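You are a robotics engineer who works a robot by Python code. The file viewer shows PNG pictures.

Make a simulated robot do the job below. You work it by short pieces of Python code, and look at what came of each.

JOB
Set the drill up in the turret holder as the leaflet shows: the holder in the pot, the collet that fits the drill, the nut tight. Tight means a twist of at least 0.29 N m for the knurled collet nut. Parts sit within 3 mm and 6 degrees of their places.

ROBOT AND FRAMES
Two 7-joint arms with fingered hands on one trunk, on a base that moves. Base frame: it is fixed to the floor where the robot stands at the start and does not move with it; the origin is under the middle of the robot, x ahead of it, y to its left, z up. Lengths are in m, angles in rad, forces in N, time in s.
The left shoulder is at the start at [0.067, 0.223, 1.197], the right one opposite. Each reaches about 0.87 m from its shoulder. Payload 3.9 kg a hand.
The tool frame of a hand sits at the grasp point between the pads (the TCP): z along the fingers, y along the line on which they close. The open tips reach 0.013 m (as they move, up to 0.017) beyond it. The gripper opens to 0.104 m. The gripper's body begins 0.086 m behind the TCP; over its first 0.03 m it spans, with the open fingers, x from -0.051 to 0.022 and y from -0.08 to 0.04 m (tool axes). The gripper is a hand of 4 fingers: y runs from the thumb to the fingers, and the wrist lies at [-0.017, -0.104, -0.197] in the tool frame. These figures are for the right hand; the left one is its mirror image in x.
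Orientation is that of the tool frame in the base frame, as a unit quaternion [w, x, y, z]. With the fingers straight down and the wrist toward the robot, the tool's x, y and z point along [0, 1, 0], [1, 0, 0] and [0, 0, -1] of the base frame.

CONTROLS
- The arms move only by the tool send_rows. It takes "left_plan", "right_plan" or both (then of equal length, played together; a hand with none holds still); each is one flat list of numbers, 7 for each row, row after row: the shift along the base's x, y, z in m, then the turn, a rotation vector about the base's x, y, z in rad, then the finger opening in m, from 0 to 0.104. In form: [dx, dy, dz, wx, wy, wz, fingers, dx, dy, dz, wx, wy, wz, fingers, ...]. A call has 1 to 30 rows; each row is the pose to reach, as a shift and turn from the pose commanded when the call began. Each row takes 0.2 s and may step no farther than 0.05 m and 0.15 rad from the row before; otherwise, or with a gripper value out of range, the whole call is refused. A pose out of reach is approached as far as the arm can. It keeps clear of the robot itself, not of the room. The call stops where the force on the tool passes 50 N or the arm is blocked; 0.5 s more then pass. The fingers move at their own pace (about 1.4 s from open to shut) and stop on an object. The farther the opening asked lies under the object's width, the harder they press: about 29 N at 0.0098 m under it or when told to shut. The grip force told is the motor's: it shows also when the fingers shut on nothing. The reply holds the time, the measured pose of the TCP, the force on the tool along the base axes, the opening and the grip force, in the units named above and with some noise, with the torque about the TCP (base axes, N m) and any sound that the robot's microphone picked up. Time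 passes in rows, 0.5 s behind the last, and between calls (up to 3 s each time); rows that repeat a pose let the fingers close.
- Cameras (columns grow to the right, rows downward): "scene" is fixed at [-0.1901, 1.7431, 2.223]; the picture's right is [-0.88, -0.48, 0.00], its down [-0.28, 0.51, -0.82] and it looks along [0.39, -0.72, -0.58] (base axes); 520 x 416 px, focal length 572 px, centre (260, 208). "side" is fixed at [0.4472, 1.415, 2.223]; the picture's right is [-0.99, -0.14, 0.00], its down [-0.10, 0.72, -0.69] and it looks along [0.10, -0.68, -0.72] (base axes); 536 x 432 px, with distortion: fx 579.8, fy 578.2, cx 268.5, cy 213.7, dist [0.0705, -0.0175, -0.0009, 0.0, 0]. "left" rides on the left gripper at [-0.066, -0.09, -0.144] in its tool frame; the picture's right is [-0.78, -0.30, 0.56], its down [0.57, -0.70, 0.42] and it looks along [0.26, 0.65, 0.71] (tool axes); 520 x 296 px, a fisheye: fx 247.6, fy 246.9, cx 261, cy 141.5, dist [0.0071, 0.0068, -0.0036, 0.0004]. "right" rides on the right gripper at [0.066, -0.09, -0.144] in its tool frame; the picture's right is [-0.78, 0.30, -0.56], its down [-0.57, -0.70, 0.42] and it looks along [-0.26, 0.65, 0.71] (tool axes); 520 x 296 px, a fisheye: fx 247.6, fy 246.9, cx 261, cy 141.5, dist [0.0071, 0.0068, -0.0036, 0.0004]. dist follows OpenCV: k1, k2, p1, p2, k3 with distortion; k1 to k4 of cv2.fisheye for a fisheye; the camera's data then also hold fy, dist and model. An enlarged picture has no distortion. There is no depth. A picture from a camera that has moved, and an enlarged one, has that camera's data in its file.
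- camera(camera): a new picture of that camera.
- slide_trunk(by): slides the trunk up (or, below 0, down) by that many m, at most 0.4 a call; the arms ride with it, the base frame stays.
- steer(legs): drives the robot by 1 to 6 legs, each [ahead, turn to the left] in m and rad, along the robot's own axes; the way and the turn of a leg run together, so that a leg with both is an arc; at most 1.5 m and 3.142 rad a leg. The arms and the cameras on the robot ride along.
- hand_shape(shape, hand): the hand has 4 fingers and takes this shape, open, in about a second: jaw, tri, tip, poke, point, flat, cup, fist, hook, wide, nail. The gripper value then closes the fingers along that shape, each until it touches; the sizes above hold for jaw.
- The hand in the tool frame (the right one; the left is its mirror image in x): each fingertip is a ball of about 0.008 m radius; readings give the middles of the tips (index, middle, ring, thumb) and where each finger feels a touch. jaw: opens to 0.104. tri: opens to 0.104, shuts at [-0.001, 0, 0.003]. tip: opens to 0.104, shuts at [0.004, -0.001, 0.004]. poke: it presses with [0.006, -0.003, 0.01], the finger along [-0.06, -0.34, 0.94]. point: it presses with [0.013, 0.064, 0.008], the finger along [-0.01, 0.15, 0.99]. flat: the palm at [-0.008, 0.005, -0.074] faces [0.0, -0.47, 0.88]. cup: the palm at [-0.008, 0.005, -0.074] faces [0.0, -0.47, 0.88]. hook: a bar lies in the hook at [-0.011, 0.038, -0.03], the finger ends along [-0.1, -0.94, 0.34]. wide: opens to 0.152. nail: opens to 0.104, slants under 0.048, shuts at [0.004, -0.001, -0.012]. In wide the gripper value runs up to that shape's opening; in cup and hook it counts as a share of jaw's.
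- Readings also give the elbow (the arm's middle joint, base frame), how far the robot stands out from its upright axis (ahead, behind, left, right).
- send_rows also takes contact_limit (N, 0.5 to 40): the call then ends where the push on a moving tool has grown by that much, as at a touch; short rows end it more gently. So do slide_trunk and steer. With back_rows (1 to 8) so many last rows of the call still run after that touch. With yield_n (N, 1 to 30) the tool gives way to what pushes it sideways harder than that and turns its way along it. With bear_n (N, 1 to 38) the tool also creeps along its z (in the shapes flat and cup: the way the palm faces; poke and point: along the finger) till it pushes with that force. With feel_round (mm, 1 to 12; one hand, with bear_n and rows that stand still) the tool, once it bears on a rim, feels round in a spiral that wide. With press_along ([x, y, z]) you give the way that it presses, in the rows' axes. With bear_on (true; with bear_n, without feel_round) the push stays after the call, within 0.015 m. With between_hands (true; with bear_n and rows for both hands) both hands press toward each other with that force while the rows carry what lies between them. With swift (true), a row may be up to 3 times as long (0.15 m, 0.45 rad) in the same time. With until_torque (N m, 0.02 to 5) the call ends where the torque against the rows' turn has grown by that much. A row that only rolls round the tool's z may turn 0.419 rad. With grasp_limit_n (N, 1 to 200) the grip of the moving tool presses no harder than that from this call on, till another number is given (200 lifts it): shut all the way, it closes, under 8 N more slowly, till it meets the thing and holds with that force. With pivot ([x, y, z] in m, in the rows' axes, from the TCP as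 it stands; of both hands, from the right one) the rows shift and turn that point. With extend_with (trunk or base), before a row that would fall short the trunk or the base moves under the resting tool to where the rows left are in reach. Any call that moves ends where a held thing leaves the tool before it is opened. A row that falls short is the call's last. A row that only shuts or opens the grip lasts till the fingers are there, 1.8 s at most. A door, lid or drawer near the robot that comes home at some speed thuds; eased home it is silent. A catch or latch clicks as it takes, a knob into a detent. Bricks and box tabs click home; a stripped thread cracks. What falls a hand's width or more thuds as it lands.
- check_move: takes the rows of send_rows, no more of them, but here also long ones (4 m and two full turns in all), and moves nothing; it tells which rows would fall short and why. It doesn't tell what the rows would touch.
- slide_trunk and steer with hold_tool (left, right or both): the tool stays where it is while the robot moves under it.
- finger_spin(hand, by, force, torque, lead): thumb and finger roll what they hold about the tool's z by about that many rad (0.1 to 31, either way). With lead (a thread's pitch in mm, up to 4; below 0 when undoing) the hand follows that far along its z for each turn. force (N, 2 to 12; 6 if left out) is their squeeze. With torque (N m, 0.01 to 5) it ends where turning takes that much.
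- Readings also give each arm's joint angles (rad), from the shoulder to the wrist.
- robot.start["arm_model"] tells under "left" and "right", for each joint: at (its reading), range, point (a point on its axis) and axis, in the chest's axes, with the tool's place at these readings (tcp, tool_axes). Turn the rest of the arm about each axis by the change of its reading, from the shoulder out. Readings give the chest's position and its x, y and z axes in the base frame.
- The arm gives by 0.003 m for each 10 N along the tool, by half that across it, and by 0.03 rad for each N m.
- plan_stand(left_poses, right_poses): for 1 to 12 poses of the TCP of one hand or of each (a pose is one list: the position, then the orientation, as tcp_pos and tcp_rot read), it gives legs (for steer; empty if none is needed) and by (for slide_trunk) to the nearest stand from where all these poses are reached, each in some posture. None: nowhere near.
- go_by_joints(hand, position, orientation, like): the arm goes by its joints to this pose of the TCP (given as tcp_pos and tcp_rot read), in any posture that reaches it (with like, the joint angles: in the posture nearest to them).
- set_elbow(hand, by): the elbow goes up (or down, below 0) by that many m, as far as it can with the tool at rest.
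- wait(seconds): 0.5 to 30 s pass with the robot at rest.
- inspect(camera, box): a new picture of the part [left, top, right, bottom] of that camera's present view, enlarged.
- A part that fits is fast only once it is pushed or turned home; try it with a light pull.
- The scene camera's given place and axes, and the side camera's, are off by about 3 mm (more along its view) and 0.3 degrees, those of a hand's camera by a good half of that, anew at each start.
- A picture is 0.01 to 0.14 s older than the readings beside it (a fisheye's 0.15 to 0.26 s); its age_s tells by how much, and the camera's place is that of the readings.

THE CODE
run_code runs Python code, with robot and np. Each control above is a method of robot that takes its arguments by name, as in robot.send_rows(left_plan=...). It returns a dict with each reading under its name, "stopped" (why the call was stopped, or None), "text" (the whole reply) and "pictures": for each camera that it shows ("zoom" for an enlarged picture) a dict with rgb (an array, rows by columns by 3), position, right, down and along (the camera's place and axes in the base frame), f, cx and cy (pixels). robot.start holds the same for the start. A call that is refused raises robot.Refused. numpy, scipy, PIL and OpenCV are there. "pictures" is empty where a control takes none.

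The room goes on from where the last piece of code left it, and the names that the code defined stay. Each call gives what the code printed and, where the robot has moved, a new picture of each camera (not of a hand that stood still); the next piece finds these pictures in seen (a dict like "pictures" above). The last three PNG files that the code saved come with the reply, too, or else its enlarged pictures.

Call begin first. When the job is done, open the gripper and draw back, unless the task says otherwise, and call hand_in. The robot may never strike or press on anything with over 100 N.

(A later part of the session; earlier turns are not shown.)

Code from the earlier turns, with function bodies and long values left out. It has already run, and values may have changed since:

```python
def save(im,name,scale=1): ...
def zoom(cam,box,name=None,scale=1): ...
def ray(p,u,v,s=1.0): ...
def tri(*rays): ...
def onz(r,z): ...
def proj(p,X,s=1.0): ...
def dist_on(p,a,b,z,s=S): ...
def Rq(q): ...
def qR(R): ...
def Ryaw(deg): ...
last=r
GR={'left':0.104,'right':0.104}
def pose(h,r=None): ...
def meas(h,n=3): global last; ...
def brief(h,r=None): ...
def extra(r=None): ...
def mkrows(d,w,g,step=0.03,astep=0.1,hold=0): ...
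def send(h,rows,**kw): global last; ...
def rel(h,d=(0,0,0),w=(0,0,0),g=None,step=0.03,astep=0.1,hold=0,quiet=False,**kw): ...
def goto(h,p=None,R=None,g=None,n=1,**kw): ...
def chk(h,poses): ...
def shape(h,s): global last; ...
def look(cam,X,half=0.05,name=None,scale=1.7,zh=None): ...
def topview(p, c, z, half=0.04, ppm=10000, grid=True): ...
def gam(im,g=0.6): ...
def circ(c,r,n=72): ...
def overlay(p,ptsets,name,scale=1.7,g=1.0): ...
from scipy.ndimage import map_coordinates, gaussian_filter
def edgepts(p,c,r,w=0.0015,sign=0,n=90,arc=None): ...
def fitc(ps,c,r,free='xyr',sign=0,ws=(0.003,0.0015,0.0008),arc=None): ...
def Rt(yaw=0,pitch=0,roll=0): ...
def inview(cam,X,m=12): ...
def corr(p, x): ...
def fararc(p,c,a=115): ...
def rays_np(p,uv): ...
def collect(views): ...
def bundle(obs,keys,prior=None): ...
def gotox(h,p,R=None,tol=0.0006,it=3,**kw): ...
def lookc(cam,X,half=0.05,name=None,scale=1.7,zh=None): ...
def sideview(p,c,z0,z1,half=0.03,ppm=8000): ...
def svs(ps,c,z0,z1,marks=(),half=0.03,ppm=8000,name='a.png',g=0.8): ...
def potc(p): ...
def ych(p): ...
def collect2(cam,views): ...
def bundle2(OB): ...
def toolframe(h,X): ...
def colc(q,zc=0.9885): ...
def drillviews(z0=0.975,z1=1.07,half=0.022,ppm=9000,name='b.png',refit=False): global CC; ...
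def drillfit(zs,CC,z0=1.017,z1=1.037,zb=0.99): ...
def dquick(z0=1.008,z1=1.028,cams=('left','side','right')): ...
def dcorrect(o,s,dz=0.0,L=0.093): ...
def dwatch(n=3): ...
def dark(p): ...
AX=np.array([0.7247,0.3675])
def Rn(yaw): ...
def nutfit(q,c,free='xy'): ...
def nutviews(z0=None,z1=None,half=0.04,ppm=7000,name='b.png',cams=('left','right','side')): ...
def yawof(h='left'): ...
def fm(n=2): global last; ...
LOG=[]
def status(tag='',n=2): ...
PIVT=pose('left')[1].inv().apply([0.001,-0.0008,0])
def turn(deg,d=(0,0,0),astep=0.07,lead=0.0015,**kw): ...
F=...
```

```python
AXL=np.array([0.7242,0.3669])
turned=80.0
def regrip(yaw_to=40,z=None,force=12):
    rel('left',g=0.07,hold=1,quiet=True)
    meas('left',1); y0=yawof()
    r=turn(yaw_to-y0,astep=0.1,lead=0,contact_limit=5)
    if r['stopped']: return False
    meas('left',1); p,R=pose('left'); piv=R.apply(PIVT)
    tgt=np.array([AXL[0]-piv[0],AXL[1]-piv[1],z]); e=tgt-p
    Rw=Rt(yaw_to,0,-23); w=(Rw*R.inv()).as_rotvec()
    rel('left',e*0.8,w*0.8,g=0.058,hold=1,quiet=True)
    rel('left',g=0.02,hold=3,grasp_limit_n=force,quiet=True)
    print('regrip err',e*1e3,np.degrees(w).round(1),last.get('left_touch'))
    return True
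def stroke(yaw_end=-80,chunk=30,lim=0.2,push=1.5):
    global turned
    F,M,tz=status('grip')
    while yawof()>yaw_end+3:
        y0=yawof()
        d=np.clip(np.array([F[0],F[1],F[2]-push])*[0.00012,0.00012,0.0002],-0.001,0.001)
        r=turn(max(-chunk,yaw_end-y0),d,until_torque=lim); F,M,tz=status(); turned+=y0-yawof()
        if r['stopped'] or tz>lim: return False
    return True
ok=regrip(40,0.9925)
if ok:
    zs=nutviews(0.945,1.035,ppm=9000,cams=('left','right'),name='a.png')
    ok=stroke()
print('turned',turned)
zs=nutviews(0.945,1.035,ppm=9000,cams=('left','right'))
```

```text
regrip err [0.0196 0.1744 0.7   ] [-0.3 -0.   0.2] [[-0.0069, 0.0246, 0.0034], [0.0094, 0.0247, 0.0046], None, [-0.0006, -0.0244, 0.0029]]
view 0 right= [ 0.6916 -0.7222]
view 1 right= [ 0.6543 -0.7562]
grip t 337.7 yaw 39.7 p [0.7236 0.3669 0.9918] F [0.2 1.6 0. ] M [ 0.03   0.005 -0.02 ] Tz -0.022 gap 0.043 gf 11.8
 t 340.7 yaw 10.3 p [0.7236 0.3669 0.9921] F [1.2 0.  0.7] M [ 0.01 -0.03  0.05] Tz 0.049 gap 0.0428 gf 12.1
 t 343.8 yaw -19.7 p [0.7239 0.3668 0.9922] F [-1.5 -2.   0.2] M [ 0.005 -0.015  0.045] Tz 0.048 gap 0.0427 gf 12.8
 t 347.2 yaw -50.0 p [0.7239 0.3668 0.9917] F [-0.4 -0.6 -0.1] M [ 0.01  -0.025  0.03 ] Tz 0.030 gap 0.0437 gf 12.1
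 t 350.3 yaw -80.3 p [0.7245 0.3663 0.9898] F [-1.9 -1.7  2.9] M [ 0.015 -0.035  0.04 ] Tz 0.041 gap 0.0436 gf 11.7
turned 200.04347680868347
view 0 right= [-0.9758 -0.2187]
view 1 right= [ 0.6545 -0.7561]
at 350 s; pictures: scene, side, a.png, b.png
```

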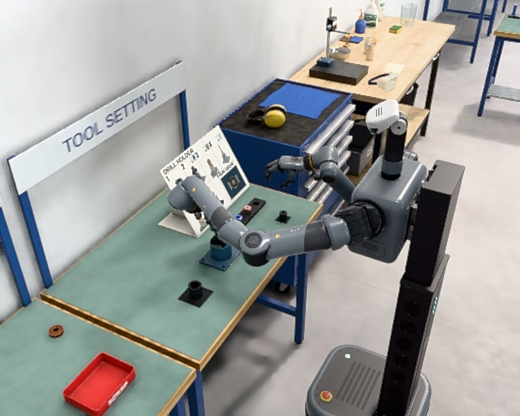

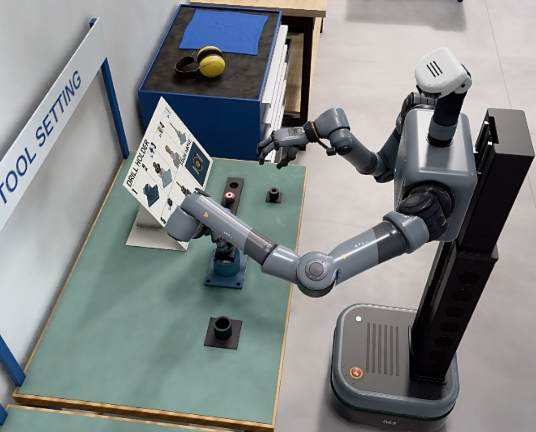

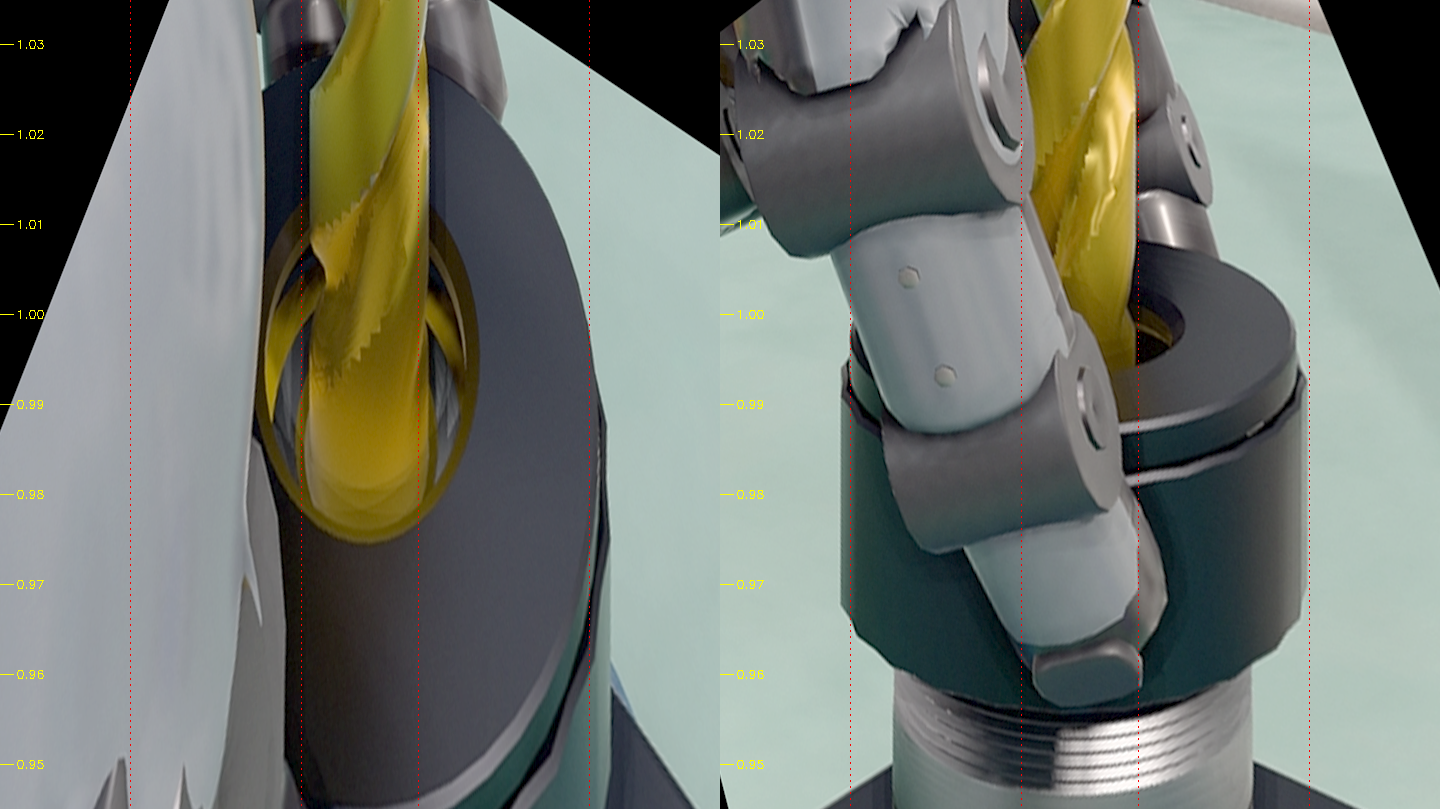

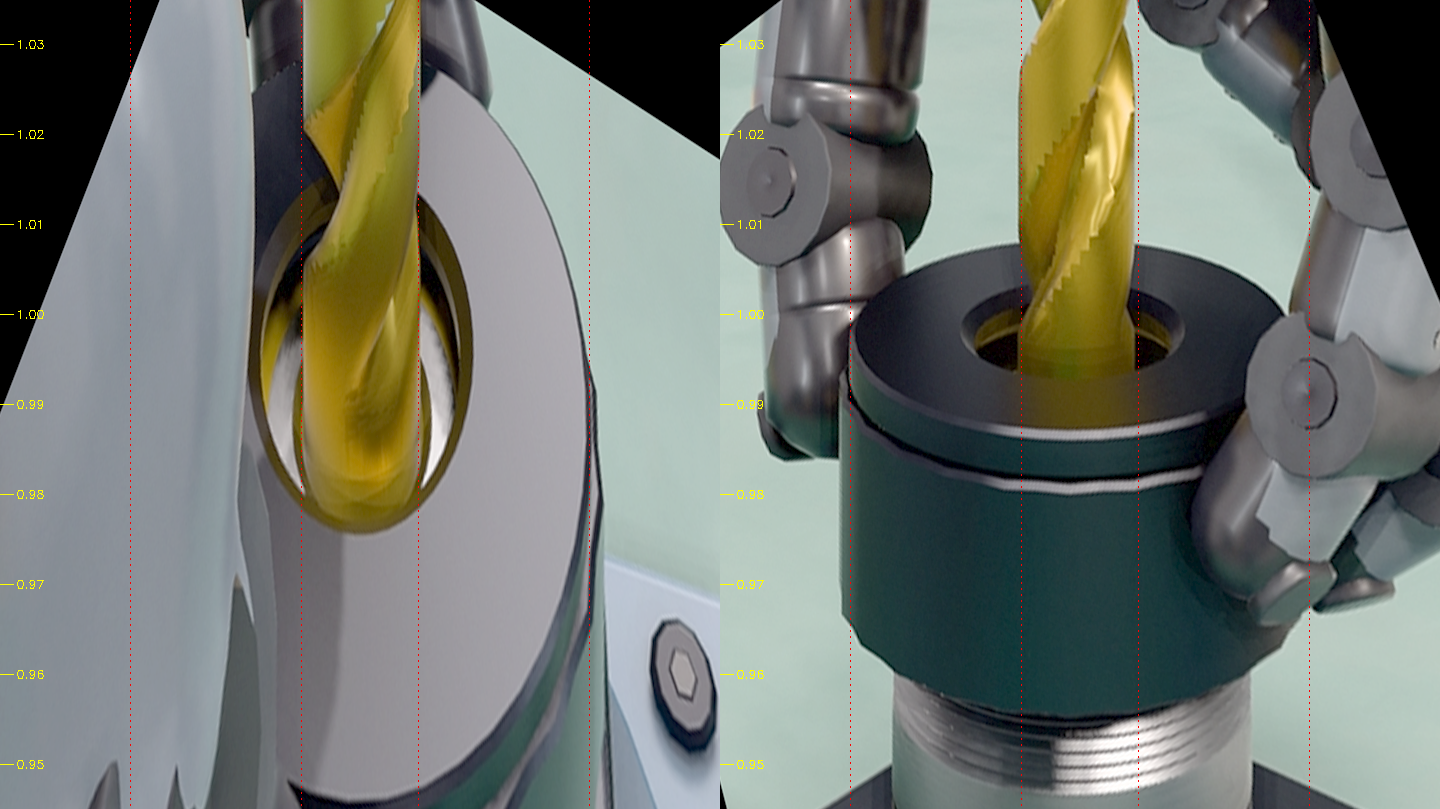

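```python
def nuth():
    q=lookc('right',np.array([*AX,0.975]),0.035,zh=0.05)
    im,t=sideview(q,AX,0.93,1.01,0.004,20000); pr=im[:,20:100].astype(float).mean((1,2)); zz=1.01-(np.arange(len(pr))+.5)/20000
    m=(zz>0.9775)&(zz<0.989); hp=pr-gaussian_filter(pr,30)
    idx=np.where(m)[0]; from scipy.signal import find_peaks
    pk,_=find_peaks(hp[idx],prominence=15)
    nuth.q=q
    return [round(float(zz[idx[k]]),5) for k in pk]
print(nuth())
for k in range(3):
    ok=regrip(40,0.9925-0.0015*(turned-80)/360)
    if ok: ok=stroke()
    print('turned',turned,nuth())
    if not ok: break
zs=nutviews(0.945,1.035,ppm=9000,cams=('left','right'))
```

```text
[0.98647, 0.98383, 0.98093]
regrip err [0.6199 1.2655 1.7998] [-0.3  0.3 -0.2] [[-0.008, 0.023, 0.0041], [0.0106, 0.0246, 0.0043], None, [0.0004, -0.0267, 0.0029]]
grip t 361.4 yaw 40.2 p [0.7234 0.3681 0.9901] F [ 1.2  0.5 -0. ] M [ 0.06  -0.055  0.03 ] Tz 0.029 gap 0.0428 gf 11.8
 t 364.4 yaw 10.3 p [0.725  0.3673 0.9921] F [-0.4  0.1  0.1] M [ 0.   -0.03  0.03] Tz 0.030 gap 0.043 gf 12.1
 t 367.5 yaw -19.9 p [0.7248 0.3674 0.9919] F [ 2.4 -1.9  0.2] M [-0.01  -0.055  0.06 ] Tz 0.059 gap 0.0427 gf 12.4
 t 370.4 yaw -50.0 p [0.7254 0.3672 0.9917] F [-0.7 -3.3  0.1] M [-0.025 -0.03   0.06 ] Tz 0.061 gap 0.0431 gf 12.3
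 t 373.4 yaw -79.8 p [0.7246 0.3666 0.9902] F [-1.1 -3.5  0.7] M [-0.075 -0.015  0.07 ] Tz 0.069 gap 0.0429 gf 12.1
turned 320.12116770150993 [0.98647, 0.98357, 0.98093]
regrip err [-1.7804 -0.2228  0.9995] [ 0.1 -0.1  0.3] [[-0.0081, 0.025, 0.0025], [0.0089, 0.0253, 0.0048], None, [0.0006, -0.0248, 0.0029]]
grip t 384.1 yaw 40.4 p [0.7229 0.3673 0.9912] F [ 0.4  0.5 -0.1] M [ 0.015  0.015 -0.005] Tz -0.006 gap 0.0443 gf 12.0
 t 387.0 yaw 10.5 p [0.7231 0.3668 0.9907] F [ 1.5 -1.   0.9] M [ 0.01  -0.005  0.03 ] Tz 0.030 gap 0.0442 gf 11.8
 t 390.1 yaw -19.6 p [0.7237 0.3687 0.9905] F [-0.1 -0.3  0.9] M [ 0.015 -0.015  0.03 ] Tz 0.030 gap 0.044 gf 12.0
 t 393.0 yaw -49.7 p [0.7239 0.3687 0.9904] F [ 0.4 -0.6  0.7] M [ 0.03  -0.035  0.02 ] Tz 0.020 gap 0.0442 gf 12.1
 t 396.1 yaw -79.8 p [0.7245 0.3679 0.9902] F [-0.6 -0.7  0.3] M [-0.005 -0.025  0.04 ] Tz 0.040 gap 0.0437 gf 12.0
turned 440.32317636255937 [0.98547, 0.98277, 0.97993]
regrip err [-0.1803  0.2691  1.3987] [-0.2 -0.  -0.1] [[-0.0066, 0.025, 0.0023], [0.0087, 0.0251, 0.0052], None, [-0.0011, -0.0244, 0.0034]]
grip t 407.0 yaw 40.1 p [0.7235 0.3668 0.9899] F [1.8 1.1 0.1] M [ 0.015  0.015 -0.015] Tz -0.016 gap 0.0428 gf 11.8
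 t 409.9 yaw 9.9 p [0.7242 0.3669 0.991 ] F [0.7 0.6 0.1] M [-0.015  0.005  0.045] Tz 0.044 gap 0.0423 gf 11.8
 t 412.7 yaw -19.9 p [0.7245 0.3669 0.9906] F [ 1.2 -0.7  0.6] M [ 0.01  -0.015  0.06 ] Tz 0.059 gap 0.0428 gf 12.3
 t 415.6 yaw -49.9 p [0.7243 0.3684 0.9903] F [ 0.1 -1.1  0.3] M [-0.02  -0.005  0.05 ] Tz 0.050 gap 0.0429 gf 12.0
 t 418.7 yaw -79.8 p [0.7244 0.3683 0.9901] F [-0.2 -1.1  0.6] M [-0.015 -0.025  0.015] Tz 0.015 gap 0.0429 gf 12.3
turned 560.1778880157616 [0.98493, 0.98203, 0.97937]
view 0 right= [-0.9718 -0.2357]
view 1 right= [ 0.6547 -0.7559]
at 419 s; pictures: scene, side, b.png
```

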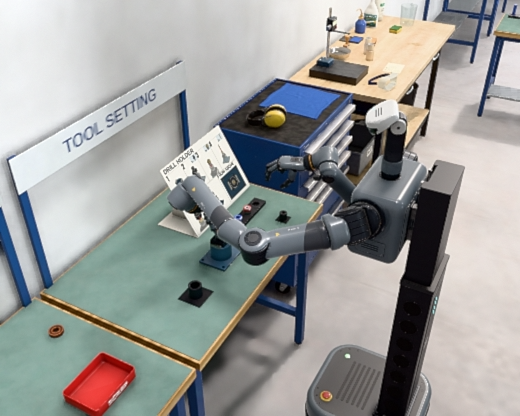

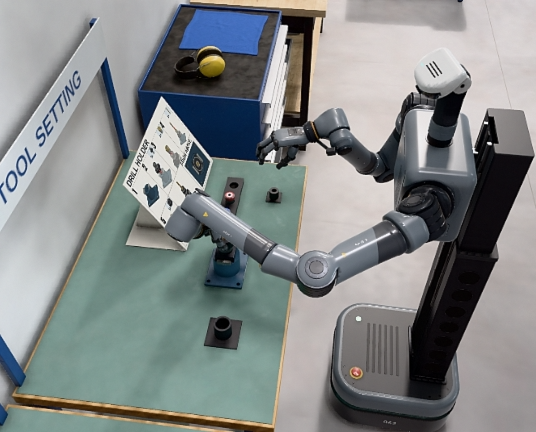

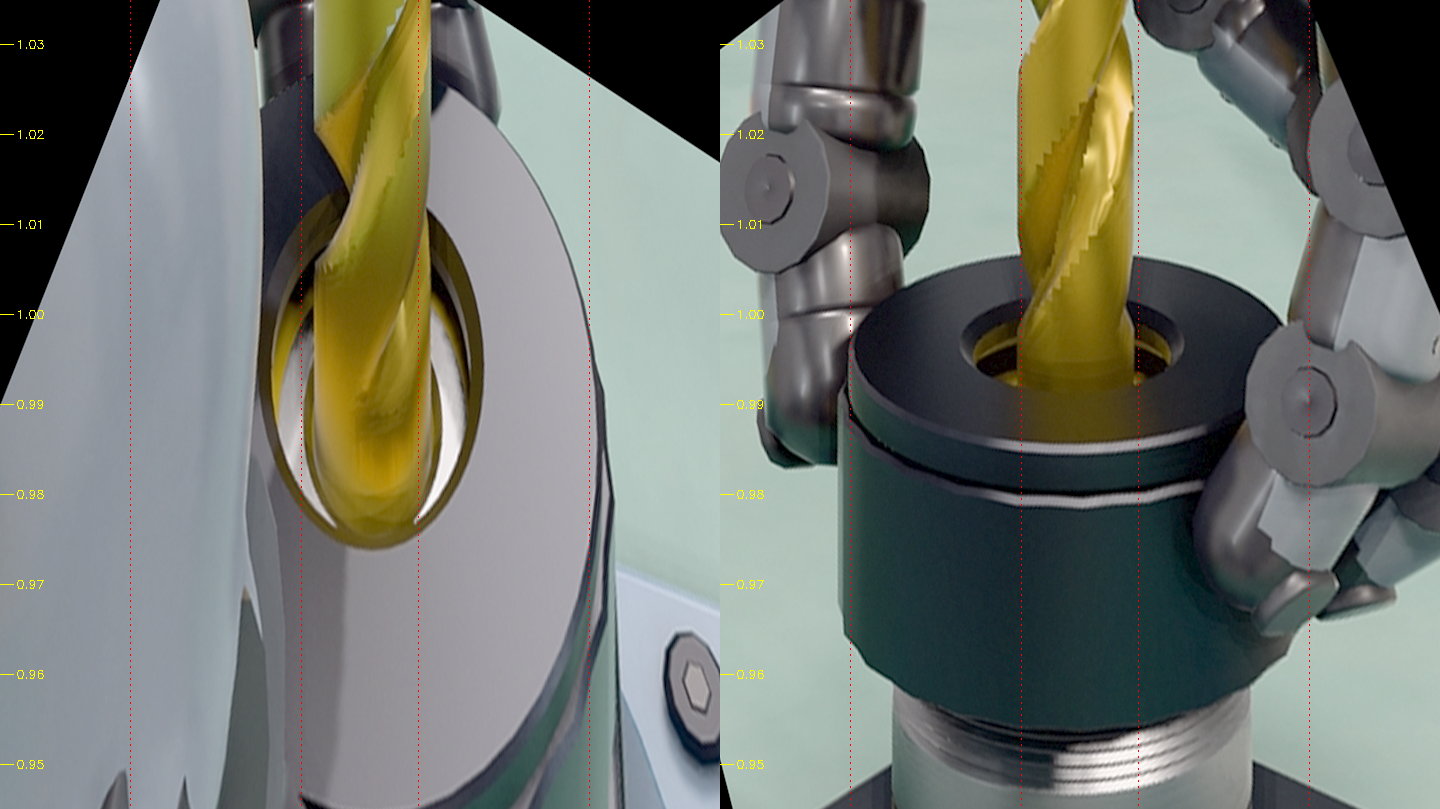

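```python
F,M,tz=status('now'); print('turned',turned,nuth(),last.get('left_touch'),GR)
zs=nutviews(0.945,1.035,ppm=9000,cams=('left','right'))
```

```text
now t 419.7 yaw -79.9 p [0.7245 0.3683 0.99  ] F [-0.5 -1.4 -0.1] M [-0.005 -0.035  0.   ] Tz -0.000 gap 0.0436 gf 12.2
turned 560.1778880157616 [0.98488, 0.98218, 0.97933] [[-0.0083, 0.0257, 0.0037], [0.0091, 0.0259, 0.0048], None, [-0.0001, -0.0249, 0.0029]] {'left': 0.02, 'right': 0.045}
view 0 right= [-0.9721 -0.2344]
view 1 right= [ 0.6547 -0.7559]
at 420 s; pictures: scene, side, b.png
```

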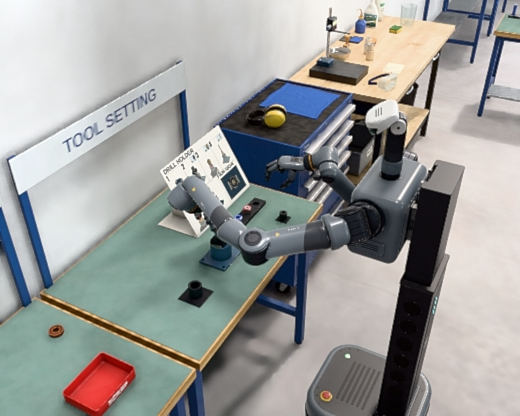

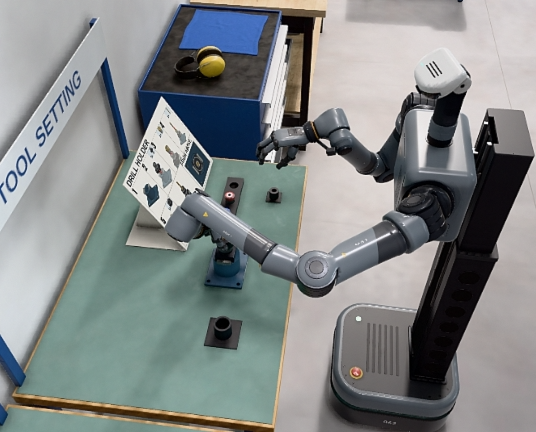

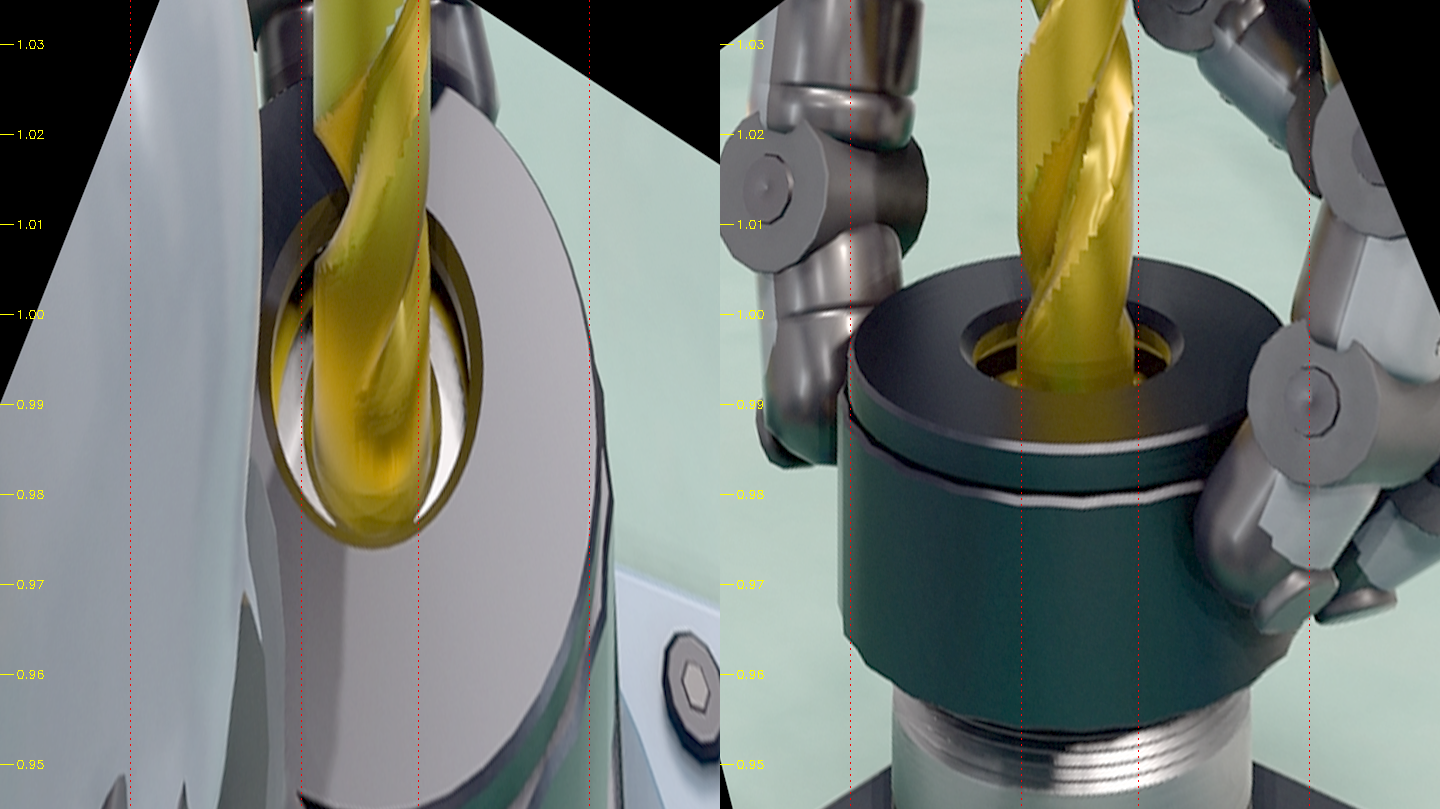

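```python
for k in range(3):
    ok=regrip(40,0.9925-0.0015*(turned-80)/360)
    if ok: ok=stroke(lim=0.16)
    print('turned',turned,nuth())
    if not ok: break
zs=nutviews(0.945,1.035,ppm=9000,cams=('left','right'))
```

```text
regrip err [-0.8804  0.0776  0.5993] [ 0.2 -0.2  0.3] [[-0.0091, 0.0255, 0.0038], [0.01, 0.0251, 0.0039], None, [0.0001, -0.0249, 0.0023]]
grip t 430.5 yaw 40.2 p [0.723  0.3674 0.9889] F [ 0.9  0.5 -0. ] M [ 0.005  0.045 -0.005] Tz -0.006 gap 0.0446 gf 12.4
 t 433.3 yaw 10.4 p [0.7229 0.3685 0.9898] F [-0.2  2.1  0.3] M [0.005 0.035 0.025] Tz 0.023 gap 0.0439 gf 12.2
 t 436.2 yaw -19.7 p [0.7232 0.369  0.9897] F [ 1.3 -0.3  0.8] M [ 0.015 -0.03   0.01 ] Tz 0.009 gap 0.0436 gf 12.1
 t 439.2 yaw -49.8 p [0.7239 0.3691 0.9883] F [ 1.  -0.8  0.9] M [ 0.   -0.02  0.05] Tz 0.049 gap 0.0434 gf 11.9
 t 442.2 yaw -80.1 p [0.7243 0.3686 0.9882] F [-0.3 -0.4  0.4] M [-0.035 -0.005  0.035] Tz 0.035 gap 0.0439 gf 12.0
turned 680.5387829915971 [0.98433, 0.98183, 0.97883]
regrip err [-0.68    0.1612  1.4978] [-0.1 -0.1 -0.4] [[-0.0078, 0.025, 0.0043], [0.0107, 0.0246, 0.0031], None, [0.0011, -0.0251, 0.0027]]
grip t 453.1 yaw 39.9 p [0.7225 0.3665 0.9894] F [ 1.5 -0.3 -0.1] M [ 0.015  0.005 -0.005] Tz -0.005 gap 0.0445 gf 12.0
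 t 455.9 yaw 10.2 p [0.7229 0.3672 0.9893] F [ 2.  -1.3  0.1] M [ 0.02  -0.045 -0.005] Tz -0.005 gap 0.0446 gf 11.6
 t 458.9 yaw -20.1 p [0.7244 0.3671 0.9886] F [ 0.1 -0.5 -0.1] M [ 0.005 -0.005  0.035] Tz 0.035 gap 0.0439 gf 11.8
 t 461.9 yaw -49.8 p [0.724  0.3673 0.9881] F [-0.3 -1.1  0.3] M [-0.04  -0.03   0.025] Tz 0.025 gap 0.044 gf 11.9
 t 465.5 yaw -80.0 p [0.7243 0.3672 0.9877] F [-2. -1.  2.] M [ 0.    -0.005 -0.005] Tz -0.003 gap 0.044 gf 11.9
turned 800.3740758782644 [0.98413, 0.98142, 0.97862]
regrip err [-1.6803 -0.6303  1.5984] [-0.1  0.2 -0. ] [[-0.0073, 0.0255, 0.0028], [0.0084, 0.0251, 0.0045], None, [-0.0001, -0.0243, 0.0032]]
grip t 476.1 yaw 40.1 p [0.7218 0.3666 0.988 ] F [ 1.5  1.2 -0.2] M [ 0.045 -0.015  0.035] Tz 0.034 gap 0.0437 gf 12.0
 t 479.7 yaw 9.9 p [0.7228 0.3676 0.9883] F [3.4 0.9 0.4] M [ 0.025 -0.055  0.03 ] Tz 0.027 gap 0.0436 gf 12.2
 t 482.8 yaw -19.8 p [0.7232 0.3688 0.9892] F [1.8 1.8 1. ] M [0.035 0.    0.055] Tz 0.052 gap 0.043 gf 12.2
 t 485.7 yaw -50.0 p [0.7229 0.3677 0.9878] F [2.4 1.3 0.4] M [ 0.035 -0.025  0.   ] Tz -0.003 gap 0.0422 gf 11.5
 t 488.7 yaw -80.3 p [0.7233 0.3681 0.9888] F [0.6 0.1 0.5] M [-0.06 -0.01  0.02] Tz 0.019 gap 0.0427 gf 11.7
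turned 920.716186155273 [0.98333, 0.98057]
view 0 right= [-0.9759 -0.2181]
view 1 right= [ 0.6544 -0.7562]
at 489 s; pictures: scene, side, b.png
```

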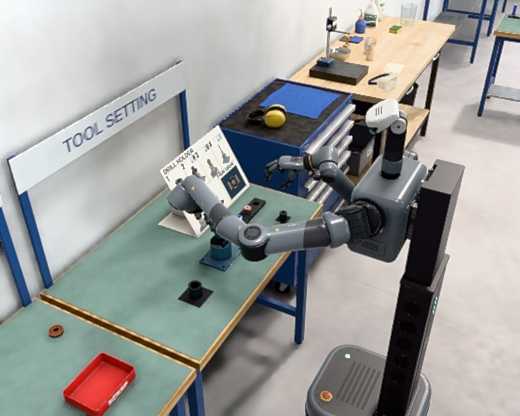

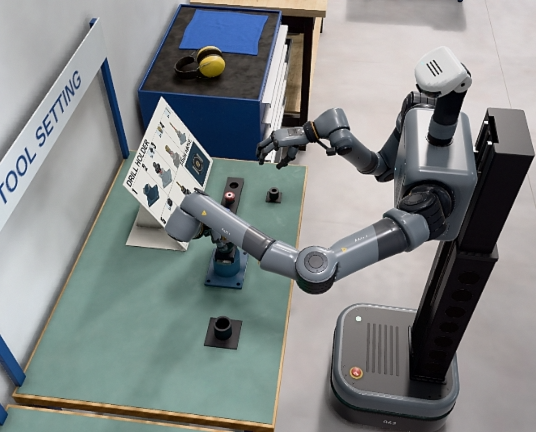

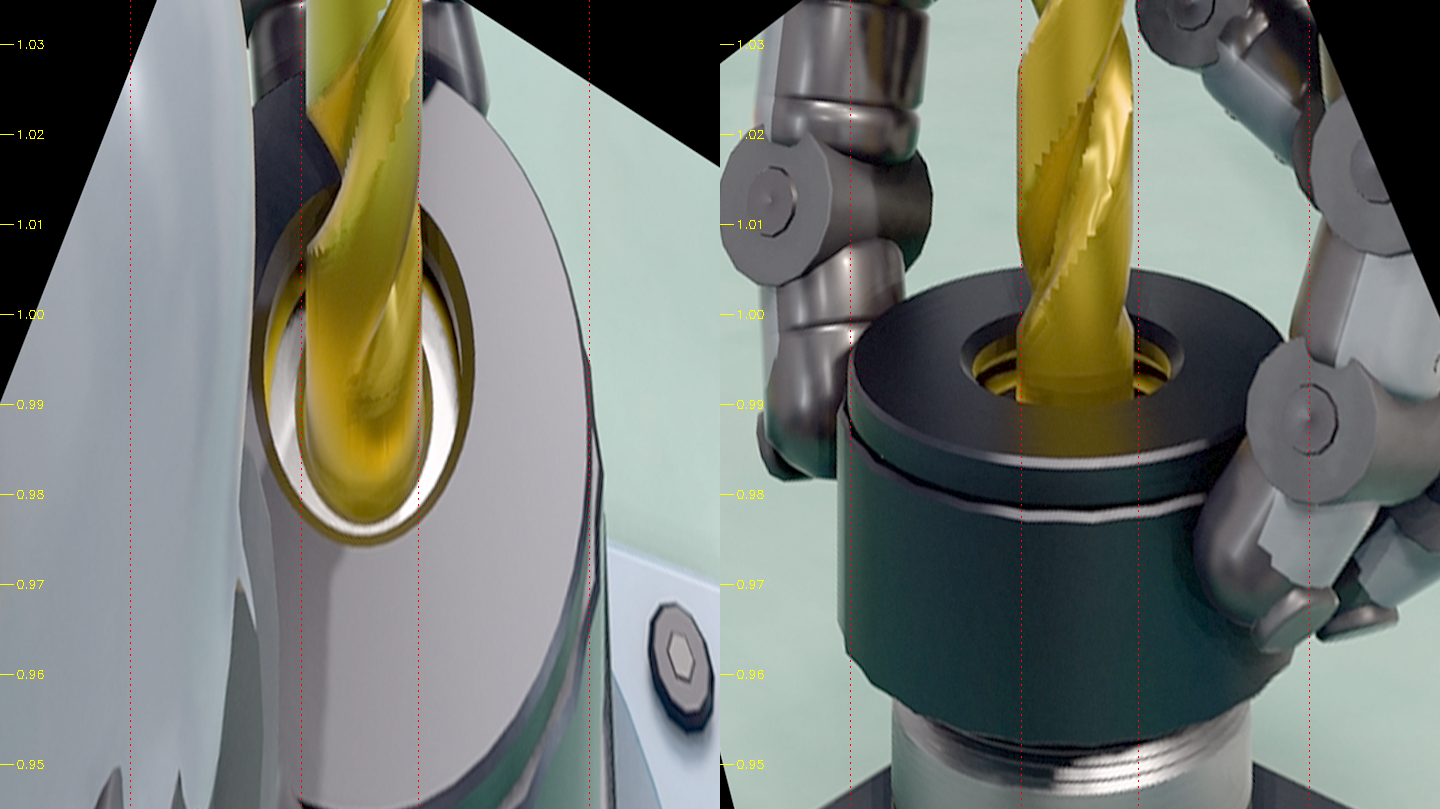

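```python
for k in range(3):
    ok=regrip(40,0.9925-0.0015*(turned-80)/360)
    if ok: ok=stroke(lim=0.16,chunk=20)
    print('turned',turned,nuth())
    if not ok: break
zs=nutviews(0.945,1.035,ppm=9000,cams=('left','right'))
```

```text
regrip err [ 0.2198 -0.5305  2.897 ] [-0.3 -0.2 -0.1] [[-0.0072, 0.0238, 0.0034], [0.0094, 0.0252, 0.0054], None, [0.0006, -0.0249, 0.0034]]
grip t 500.1 yaw 39.9 p [0.7232 0.3657 0.9891] F [ 1.3  1.  -0.1] M [ 0.015 -0.035 -0.05 ] Tz -0.051 gap 0.0437 gf 12.3
 t 502.5 yaw 20.3 p [0.7239 0.3665 0.9887] F [0.2 0.1 0.1] M [ 0.    -0.025  0.06 ] Tz 0.060 gap 0.043 gf 12.0
 t 504.8 yaw -0.0 p [0.7236 0.3667 0.9886] F [ 2.  -1.7  0.7] M [ 0.01  -0.035  0.025] Tz 0.025 gap 0.0429 gf 12.3
 t 507.1 yaw -19.7 p [0.724  0.3665 0.989 ] F [-0.9 -1.2  0.5] M [ 0.035 -0.02   0.05 ] Tz 0.052 gap 0.0423 gf 12.1
 t 509.4 yaw -39.7 p [0.7249 0.3665 0.9891] F [-2.2 -1.4  0.6] M [-0.015 -0.015  0.055] Tz 0.058 gap 0.0419 gf 12.6
 t 511.8 yaw -60.0 p [0.7247 0.3664 0.9887] F [-0.5 -0.3  2.4] M [ 0.015 -0.01   0.03 ] Tz 0.031 gap 0.0422 gf 11.9
 t 514.1 yaw -79.6 p [0.7249 0.3663 0.9887] F [-1.7  0.4  0.5] M [-0.025 -0.035  0.045] Tz 0.047 gap 0.0423 gf 12.2
turned 1040.2908184363073 [0.98288, 0.98028]
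regrip err [-0.9804 -0.6215  0.6988] [0.1 0.1 0.3] [[-0.0082, 0.0248, 0.0034], [0.01, 0.0248, 0.0047], None, [0.0015, -0.024, 0.0018]]
grip t 525.2 yaw 40.3 p [0.7228 0.3661 0.9889] F [ 1.7  0.7 -0.1] M [0.01  0.005 0.035] Tz 0.034 gap 0.0442 gf 12.2
 t 527.6 yaw 20.2 p [0.7223 0.3662 0.989 ] F [2.8 0.6 0.2] M [-0.005 -0.015  0.04 ] Tz 0.038 gap 0.0441 gf 12.0
 t 529.9 yaw -0.0 p [0.7224 0.3663 0.9889] F [ 1.3 -1.6  0.2] M [ 0.    -0.05   0.035] Tz 0.036 gap 0.0445 gf 12.1
 t 532.2 yaw -19.7 p [0.7224 0.3664 0.9881] F [-1.1 -1.7  0.2] M [-0.01  -0.035  0.055] Tz 0.057 gap 0.044 gf 12.3
 t 534.6 yaw -39.9 p [0.7223 0.3666 0.9879] F [-0.2 -0.4  0.3] M [ 0.015 -0.04   0.01 ] Tz 0.010 gap 0.0442 gf 12.3
 t 537.0 yaw -60.0 p [0.7227 0.3661 0.9877] F [-1.8 -1.5  0.5] M [0.01 0.01 0.04] Tz 0.042 gap 0.0442 gf 12.2
 t 539.3 yaw -79.7 p [0.7228 0.3659 0.9875] F [-1.7  1.2  0.3] M [-0.03  -0.02   0.045] Tz 0.048 gap 0.0442 gf 11.8
turned 1160.2666751641862 [0.98223, 0.97952]
regrip err [-0.4803  1.672   0.9989] [ 0.4 -0.   0.1] [[-0.0082, 0.0242, 0.0035], [0.0094, 0.0253, 0.0052], None, [-0.0006, -0.0245, 0.0024]]
grip t 550.7 yaw 40.0 p [0.7233 0.3669 0.9878] F [1.6 0.4 0.1] M [ 0.    -0.005  0.03 ] Tz 0.030 gap 0.0439 gf 12.2
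 t 553.1 yaw 20.2 p [0.7236 0.3673 0.9876] F [0.7 0.6 0.8] M [-0.015  0.     0.05 ] Tz 0.049 gap 0.0434 gf 12.0
 t 555.5 yaw 0.1 p [0.7241 0.3673 0.9876] F [-1.1 -0.9  0.5] M [ 0.03  -0.025  0.04 ] Tz 0.042 gap 0.0432 gf 12.3
 t 557.9 yaw -19.8 p [0.7249 0.3674 0.9876] F [ 0.5 -0.5  0.9] M [ 0.    -0.065  0.02 ] Tz 0.020 gap 0.043 gf 12.6
 t 560.8 yaw -40.0 p [0.7251 0.367  0.9873] F [-0.8 -0.2  0.6] M [-0.01  -0.05  -0.005] Tz -0.004 gap 0.0432 gf 12.1
 t 563.2 yaw -59.9 p [0.7235 0.3684 0.9868] F [ 0.5 -1.3  2.4] M [-0.015 -0.03   0.035] Tz 0.034 gap 0.0434 gf 12.0
 t 565.6 yaw -79.7 p [0.724  0.3683 0.9869] F [-0.8 -1.1  0.3] M [-0.02  -0.04   0.045] Tz 0.045 gap 0.0434 gf 11.9
turned 1279.957209466647 [0.98178]
view 0 right= [-0.9713 -0.238 ]
view 1 right= [ 0.6544 -0.7562]
at 566 s; pictures: scene, side, b.png
```

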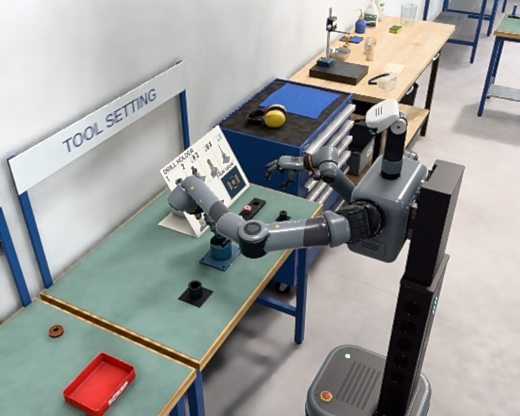

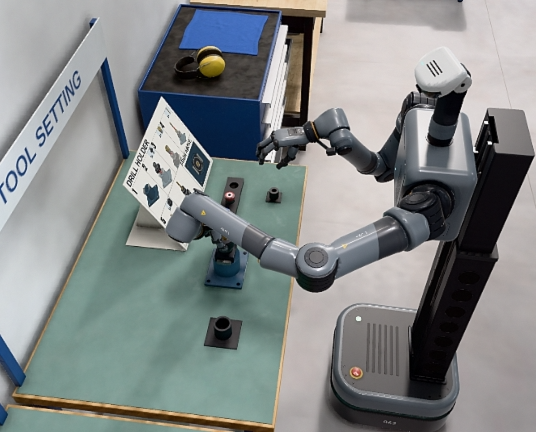

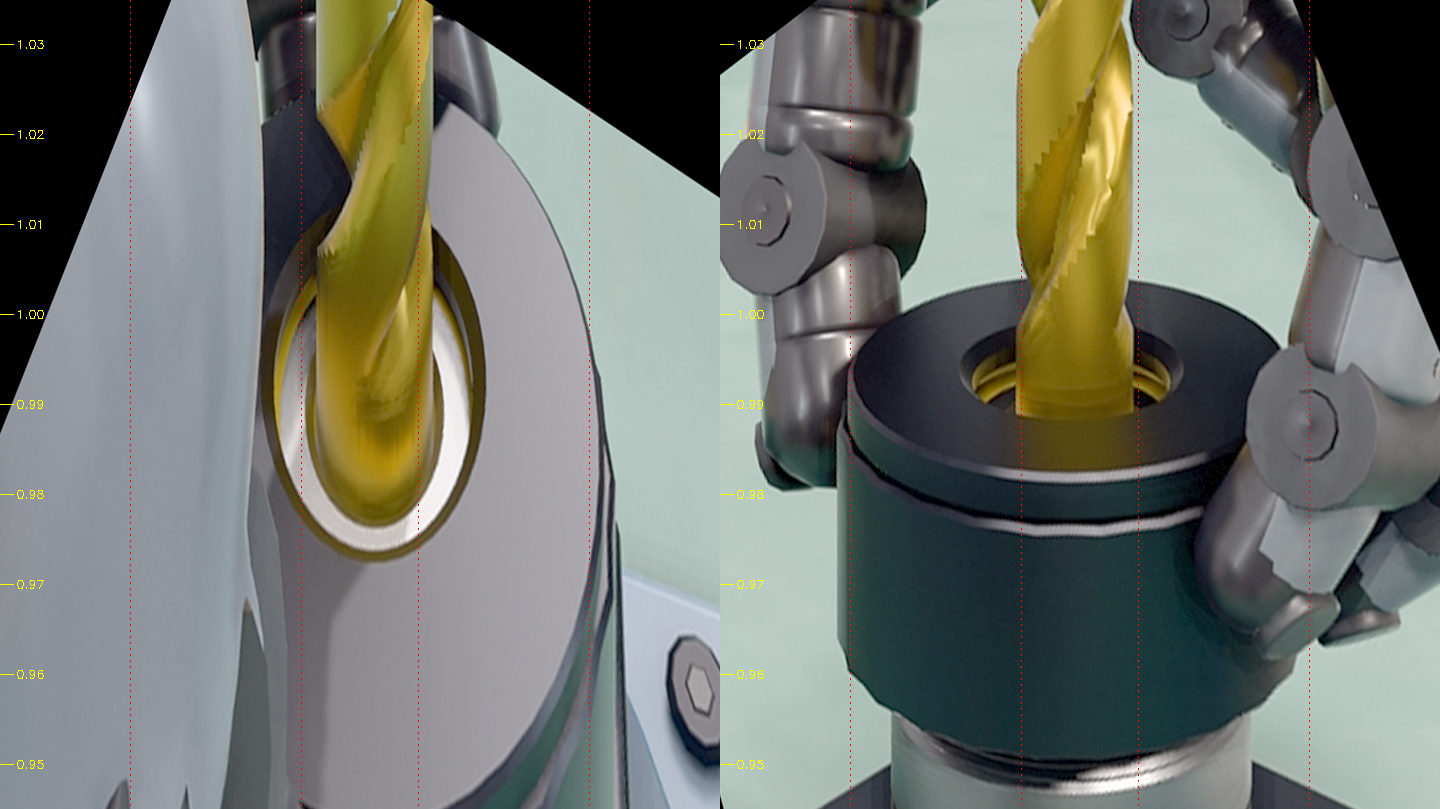

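```python
for k in range(3):
    ok=regrip(40,0.9925-0.0015*(turned-80)/360)
    if ok: ok=stroke(lim=0.16,chunk=20)
    print('turned',turned,nuth())
    if not ok: break
zs=nutviews(0.945,1.035,ppm=9000,cams=('left','right'))
```

```text
regrip err [0.4195 1.8818 1.7002] [-0.1  0.   0.5] [[-0.007, 0.025, 0.0028], [0.0091, 0.0244, 0.0043], None, [-0.0001, -0.0262, 0.0028]]
grip t 576.8 yaw 40.0 p [0.7228 0.3685 0.9874] F [1.1 0.6 0.2] M [-0.025  0.015 -0.025] Tz -0.026 gap 0.0435 gf 12.3
 t 579.1 yaw 20.4 p [0.7228 0.369  0.9873] F [1.1 1.3 0.2] M [0.02  0.    0.035] Tz 0.033 gap 0.0425 gf 11.5
 t 581.4 yaw 0.3 p [0.7231 0.3688 0.9873] F [1.6 0.2 0.1] M [ 0.025 -0.025  0.07 ] Tz 0.069 gap 0.0432 gf 11.9
 t 583.8 yaw -19.7 p [0.7241 0.3671 0.9877] F [ 0.4 -0.4  0.4] M [ 0.02  -0.025  0.035] Tz 0.035 gap 0.0432 gf 11.7
 t 586.3 yaw -39.8 p [0.7243 0.3673 0.9876] F [ 0.4 -2.6  0.1] M [-0.015 -0.015  0.03 ] Tz 0.030 gap 0.0436 gf 11.7
 t 588.7 yaw -59.9 p [0.7254 0.3688 0.9863] F [ 1.  -2.3  0.2] M [-0.02  -0.015  0.045] Tz 0.043 gap 0.0436 gf 11.9
 t 591.1 yaw -79.7 p [0.7255 0.3684 0.9861] F [ 0.6 -3.   2.3] M [-0.005 -0.01   0.07 ] Tz 0.067 gap 0.0435 gf 11.8
turned 1399.7054963564892 [0.98218, 0.97933]
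regrip err [-2.0803 -0.6265  1.2012] [0.  0.2 0.1] [[-0.0095, 0.0252, 0.0046], [0.0105, 0.0241, 0.0042], None, [0.0, -0.0256, 0.0033]]
grip t 602.2 yaw 40.2 p [0.7233 0.3671 0.9869] F [-0.1  0.2  0.1] M [0.01  0.03  0.005] Tz 0.005 gap 0.0438 gf 12.0
 t 604.5 yaw 20.4 p [0.7233 0.3676 0.9867] F [1.3 0.6 0.6] M [0.    0.005 0.035] Tz 0.034 gap 0.0438 gf 11.6
 t 607.0 yaw 0.3 p [0.7229 0.3684 0.9867] F [1.7 0.5 0.8] M [0.    0.    0.055] Tz 0.053 gap 0.0438 gf 12.1
 t 609.4 yaw -19.9 p [0.7233 0.3684 0.9867] F [ 0.3 -1.   1.7] M [ 0.02  -0.025  0.06 ] Tz 0.060 gap 0.0435 gf 11.9
 t 611.7 yaw -39.6 p [0.7244 0.3685 0.9859] F [ 2.8 -0.8  0.5] M [-0.025 -0.055  0.14 ] Tz 0.137 gap 0.0438 gf 12.2
 t 614.0 yaw -59.7 p [0.7251 0.3682 0.9864] F [ 2.3 -0.4  0.6] M [-0.025 -0.07   0.19 ] Tz 0.187 gap 0.044 gf 11.8
turned 1499.5662594607734 [0.98218, 0.97962]
view 0 right= [-0.8336 -0.5524]
view 1 right= [ 0.6547 -0.7559]
at 614 s; pictures: scene, left, side, b.png
```

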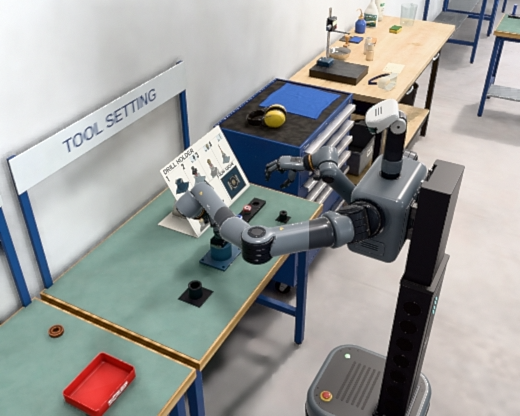

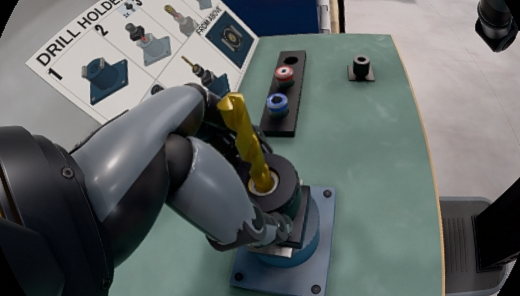

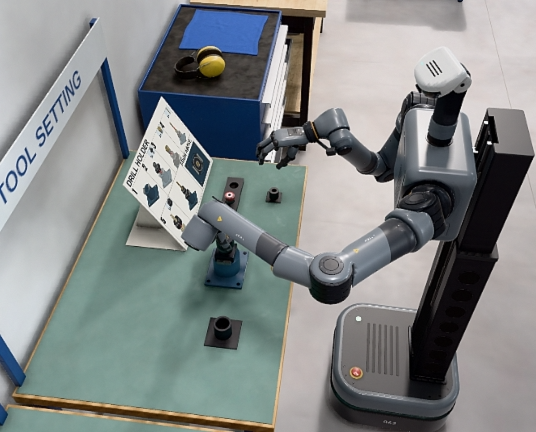

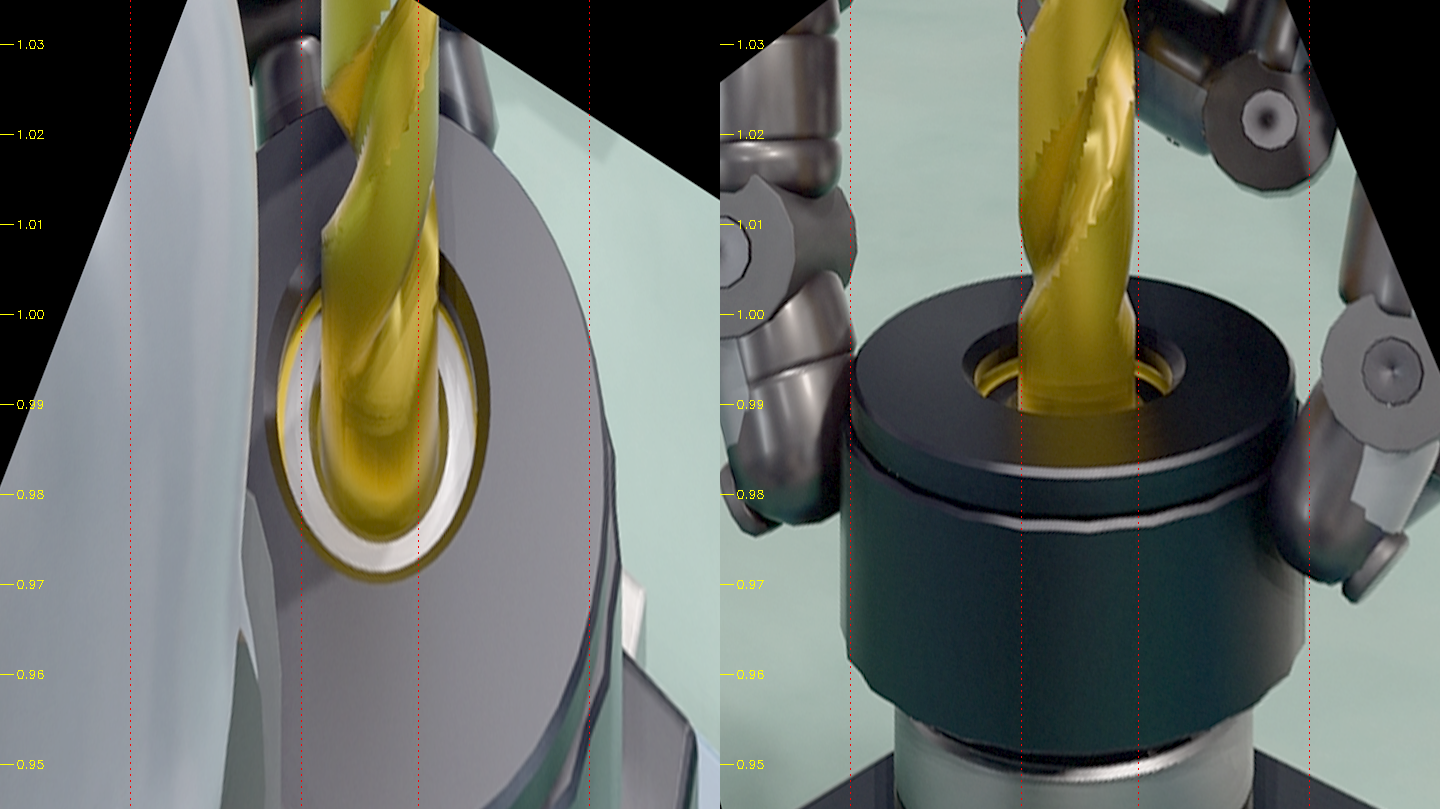

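```python
ok=regrip(35,0.9862,force=25)
F,M,tz=status('grip',4); T0=tz
for i in range(14):
    y0=yawof()
    d=np.clip(np.array([F[0],F[1],F[2]-1.5])*[0.0001,0.0001,0.00015],-0.0007,0.0007)
    r=turn(-8 if tz<0.3 else -5,d,astep=0.03); F,M,tz=status('',4); turned+=y0-yawof()
    if r['stopped'] or tz>0.37: break
print('turned',turned,last.get('left_touch'))
zs=nutviews(0.93,1.035,ppm=8000,half=0.045,cams=('left','right'))
```

```text
regrip err [0.4223 0.5867 0.3   ] [-0.2 -0.3  0.2] [[-0.0096, 0.0252, 0.0038], [0.0103, 0.0257, 0.0044], None, [0.0004, -0.0241, 0.0029]]
grip t 624.9 yaw 34.8 p [0.7219 0.3673 0.9856] F [-1.  -0.7  0.1] M [ 0.03   0.018 -0.032] Tz -0.031 gap 0.0402 gf 24.6
 t 628.6 yaw 27.5 p [0.7241 0.3684 0.9859] F [-0.9 -0.8 -0.1] M [0.022 0.008 0.22 ] Tz 0.221 gap 0.0395 gf 24.7
 t 631.9 yaw 19.9 p [0.7243 0.3682 0.9861] F [-0.5 -0.3  0.1] M [0.025 0.042 0.275] Tz 0.276 gap 0.0393 gf 25.1
 t 635.3 yaw 11.9 p [0.7242 0.3687 0.986 ] F [ 0.7 -2.4  0.1] M [0.02  0.003 0.322] Tz 0.325 gap 0.0393 gf 25.4
 t 638.3 yaw 6.8 p [0.7244 0.3687 0.986 ] F [-1.3 -0.9  0.2] M [0.028 0.    0.382] Tz 0.384 gap 0.0393 gf 25.2
turned 1527.5261601338739 [[-0.0072, 0.0251, 0.0029], [0.0106, 0.0239, 0.0044], None, [-0.0008, -0.0244, 0.0034]]
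view 0 right= [ 0.1653 -0.9862]
view 1 right= [ 0.6544 -0.7561]
at 638 s; pictures: scene, left, side, b.png
```

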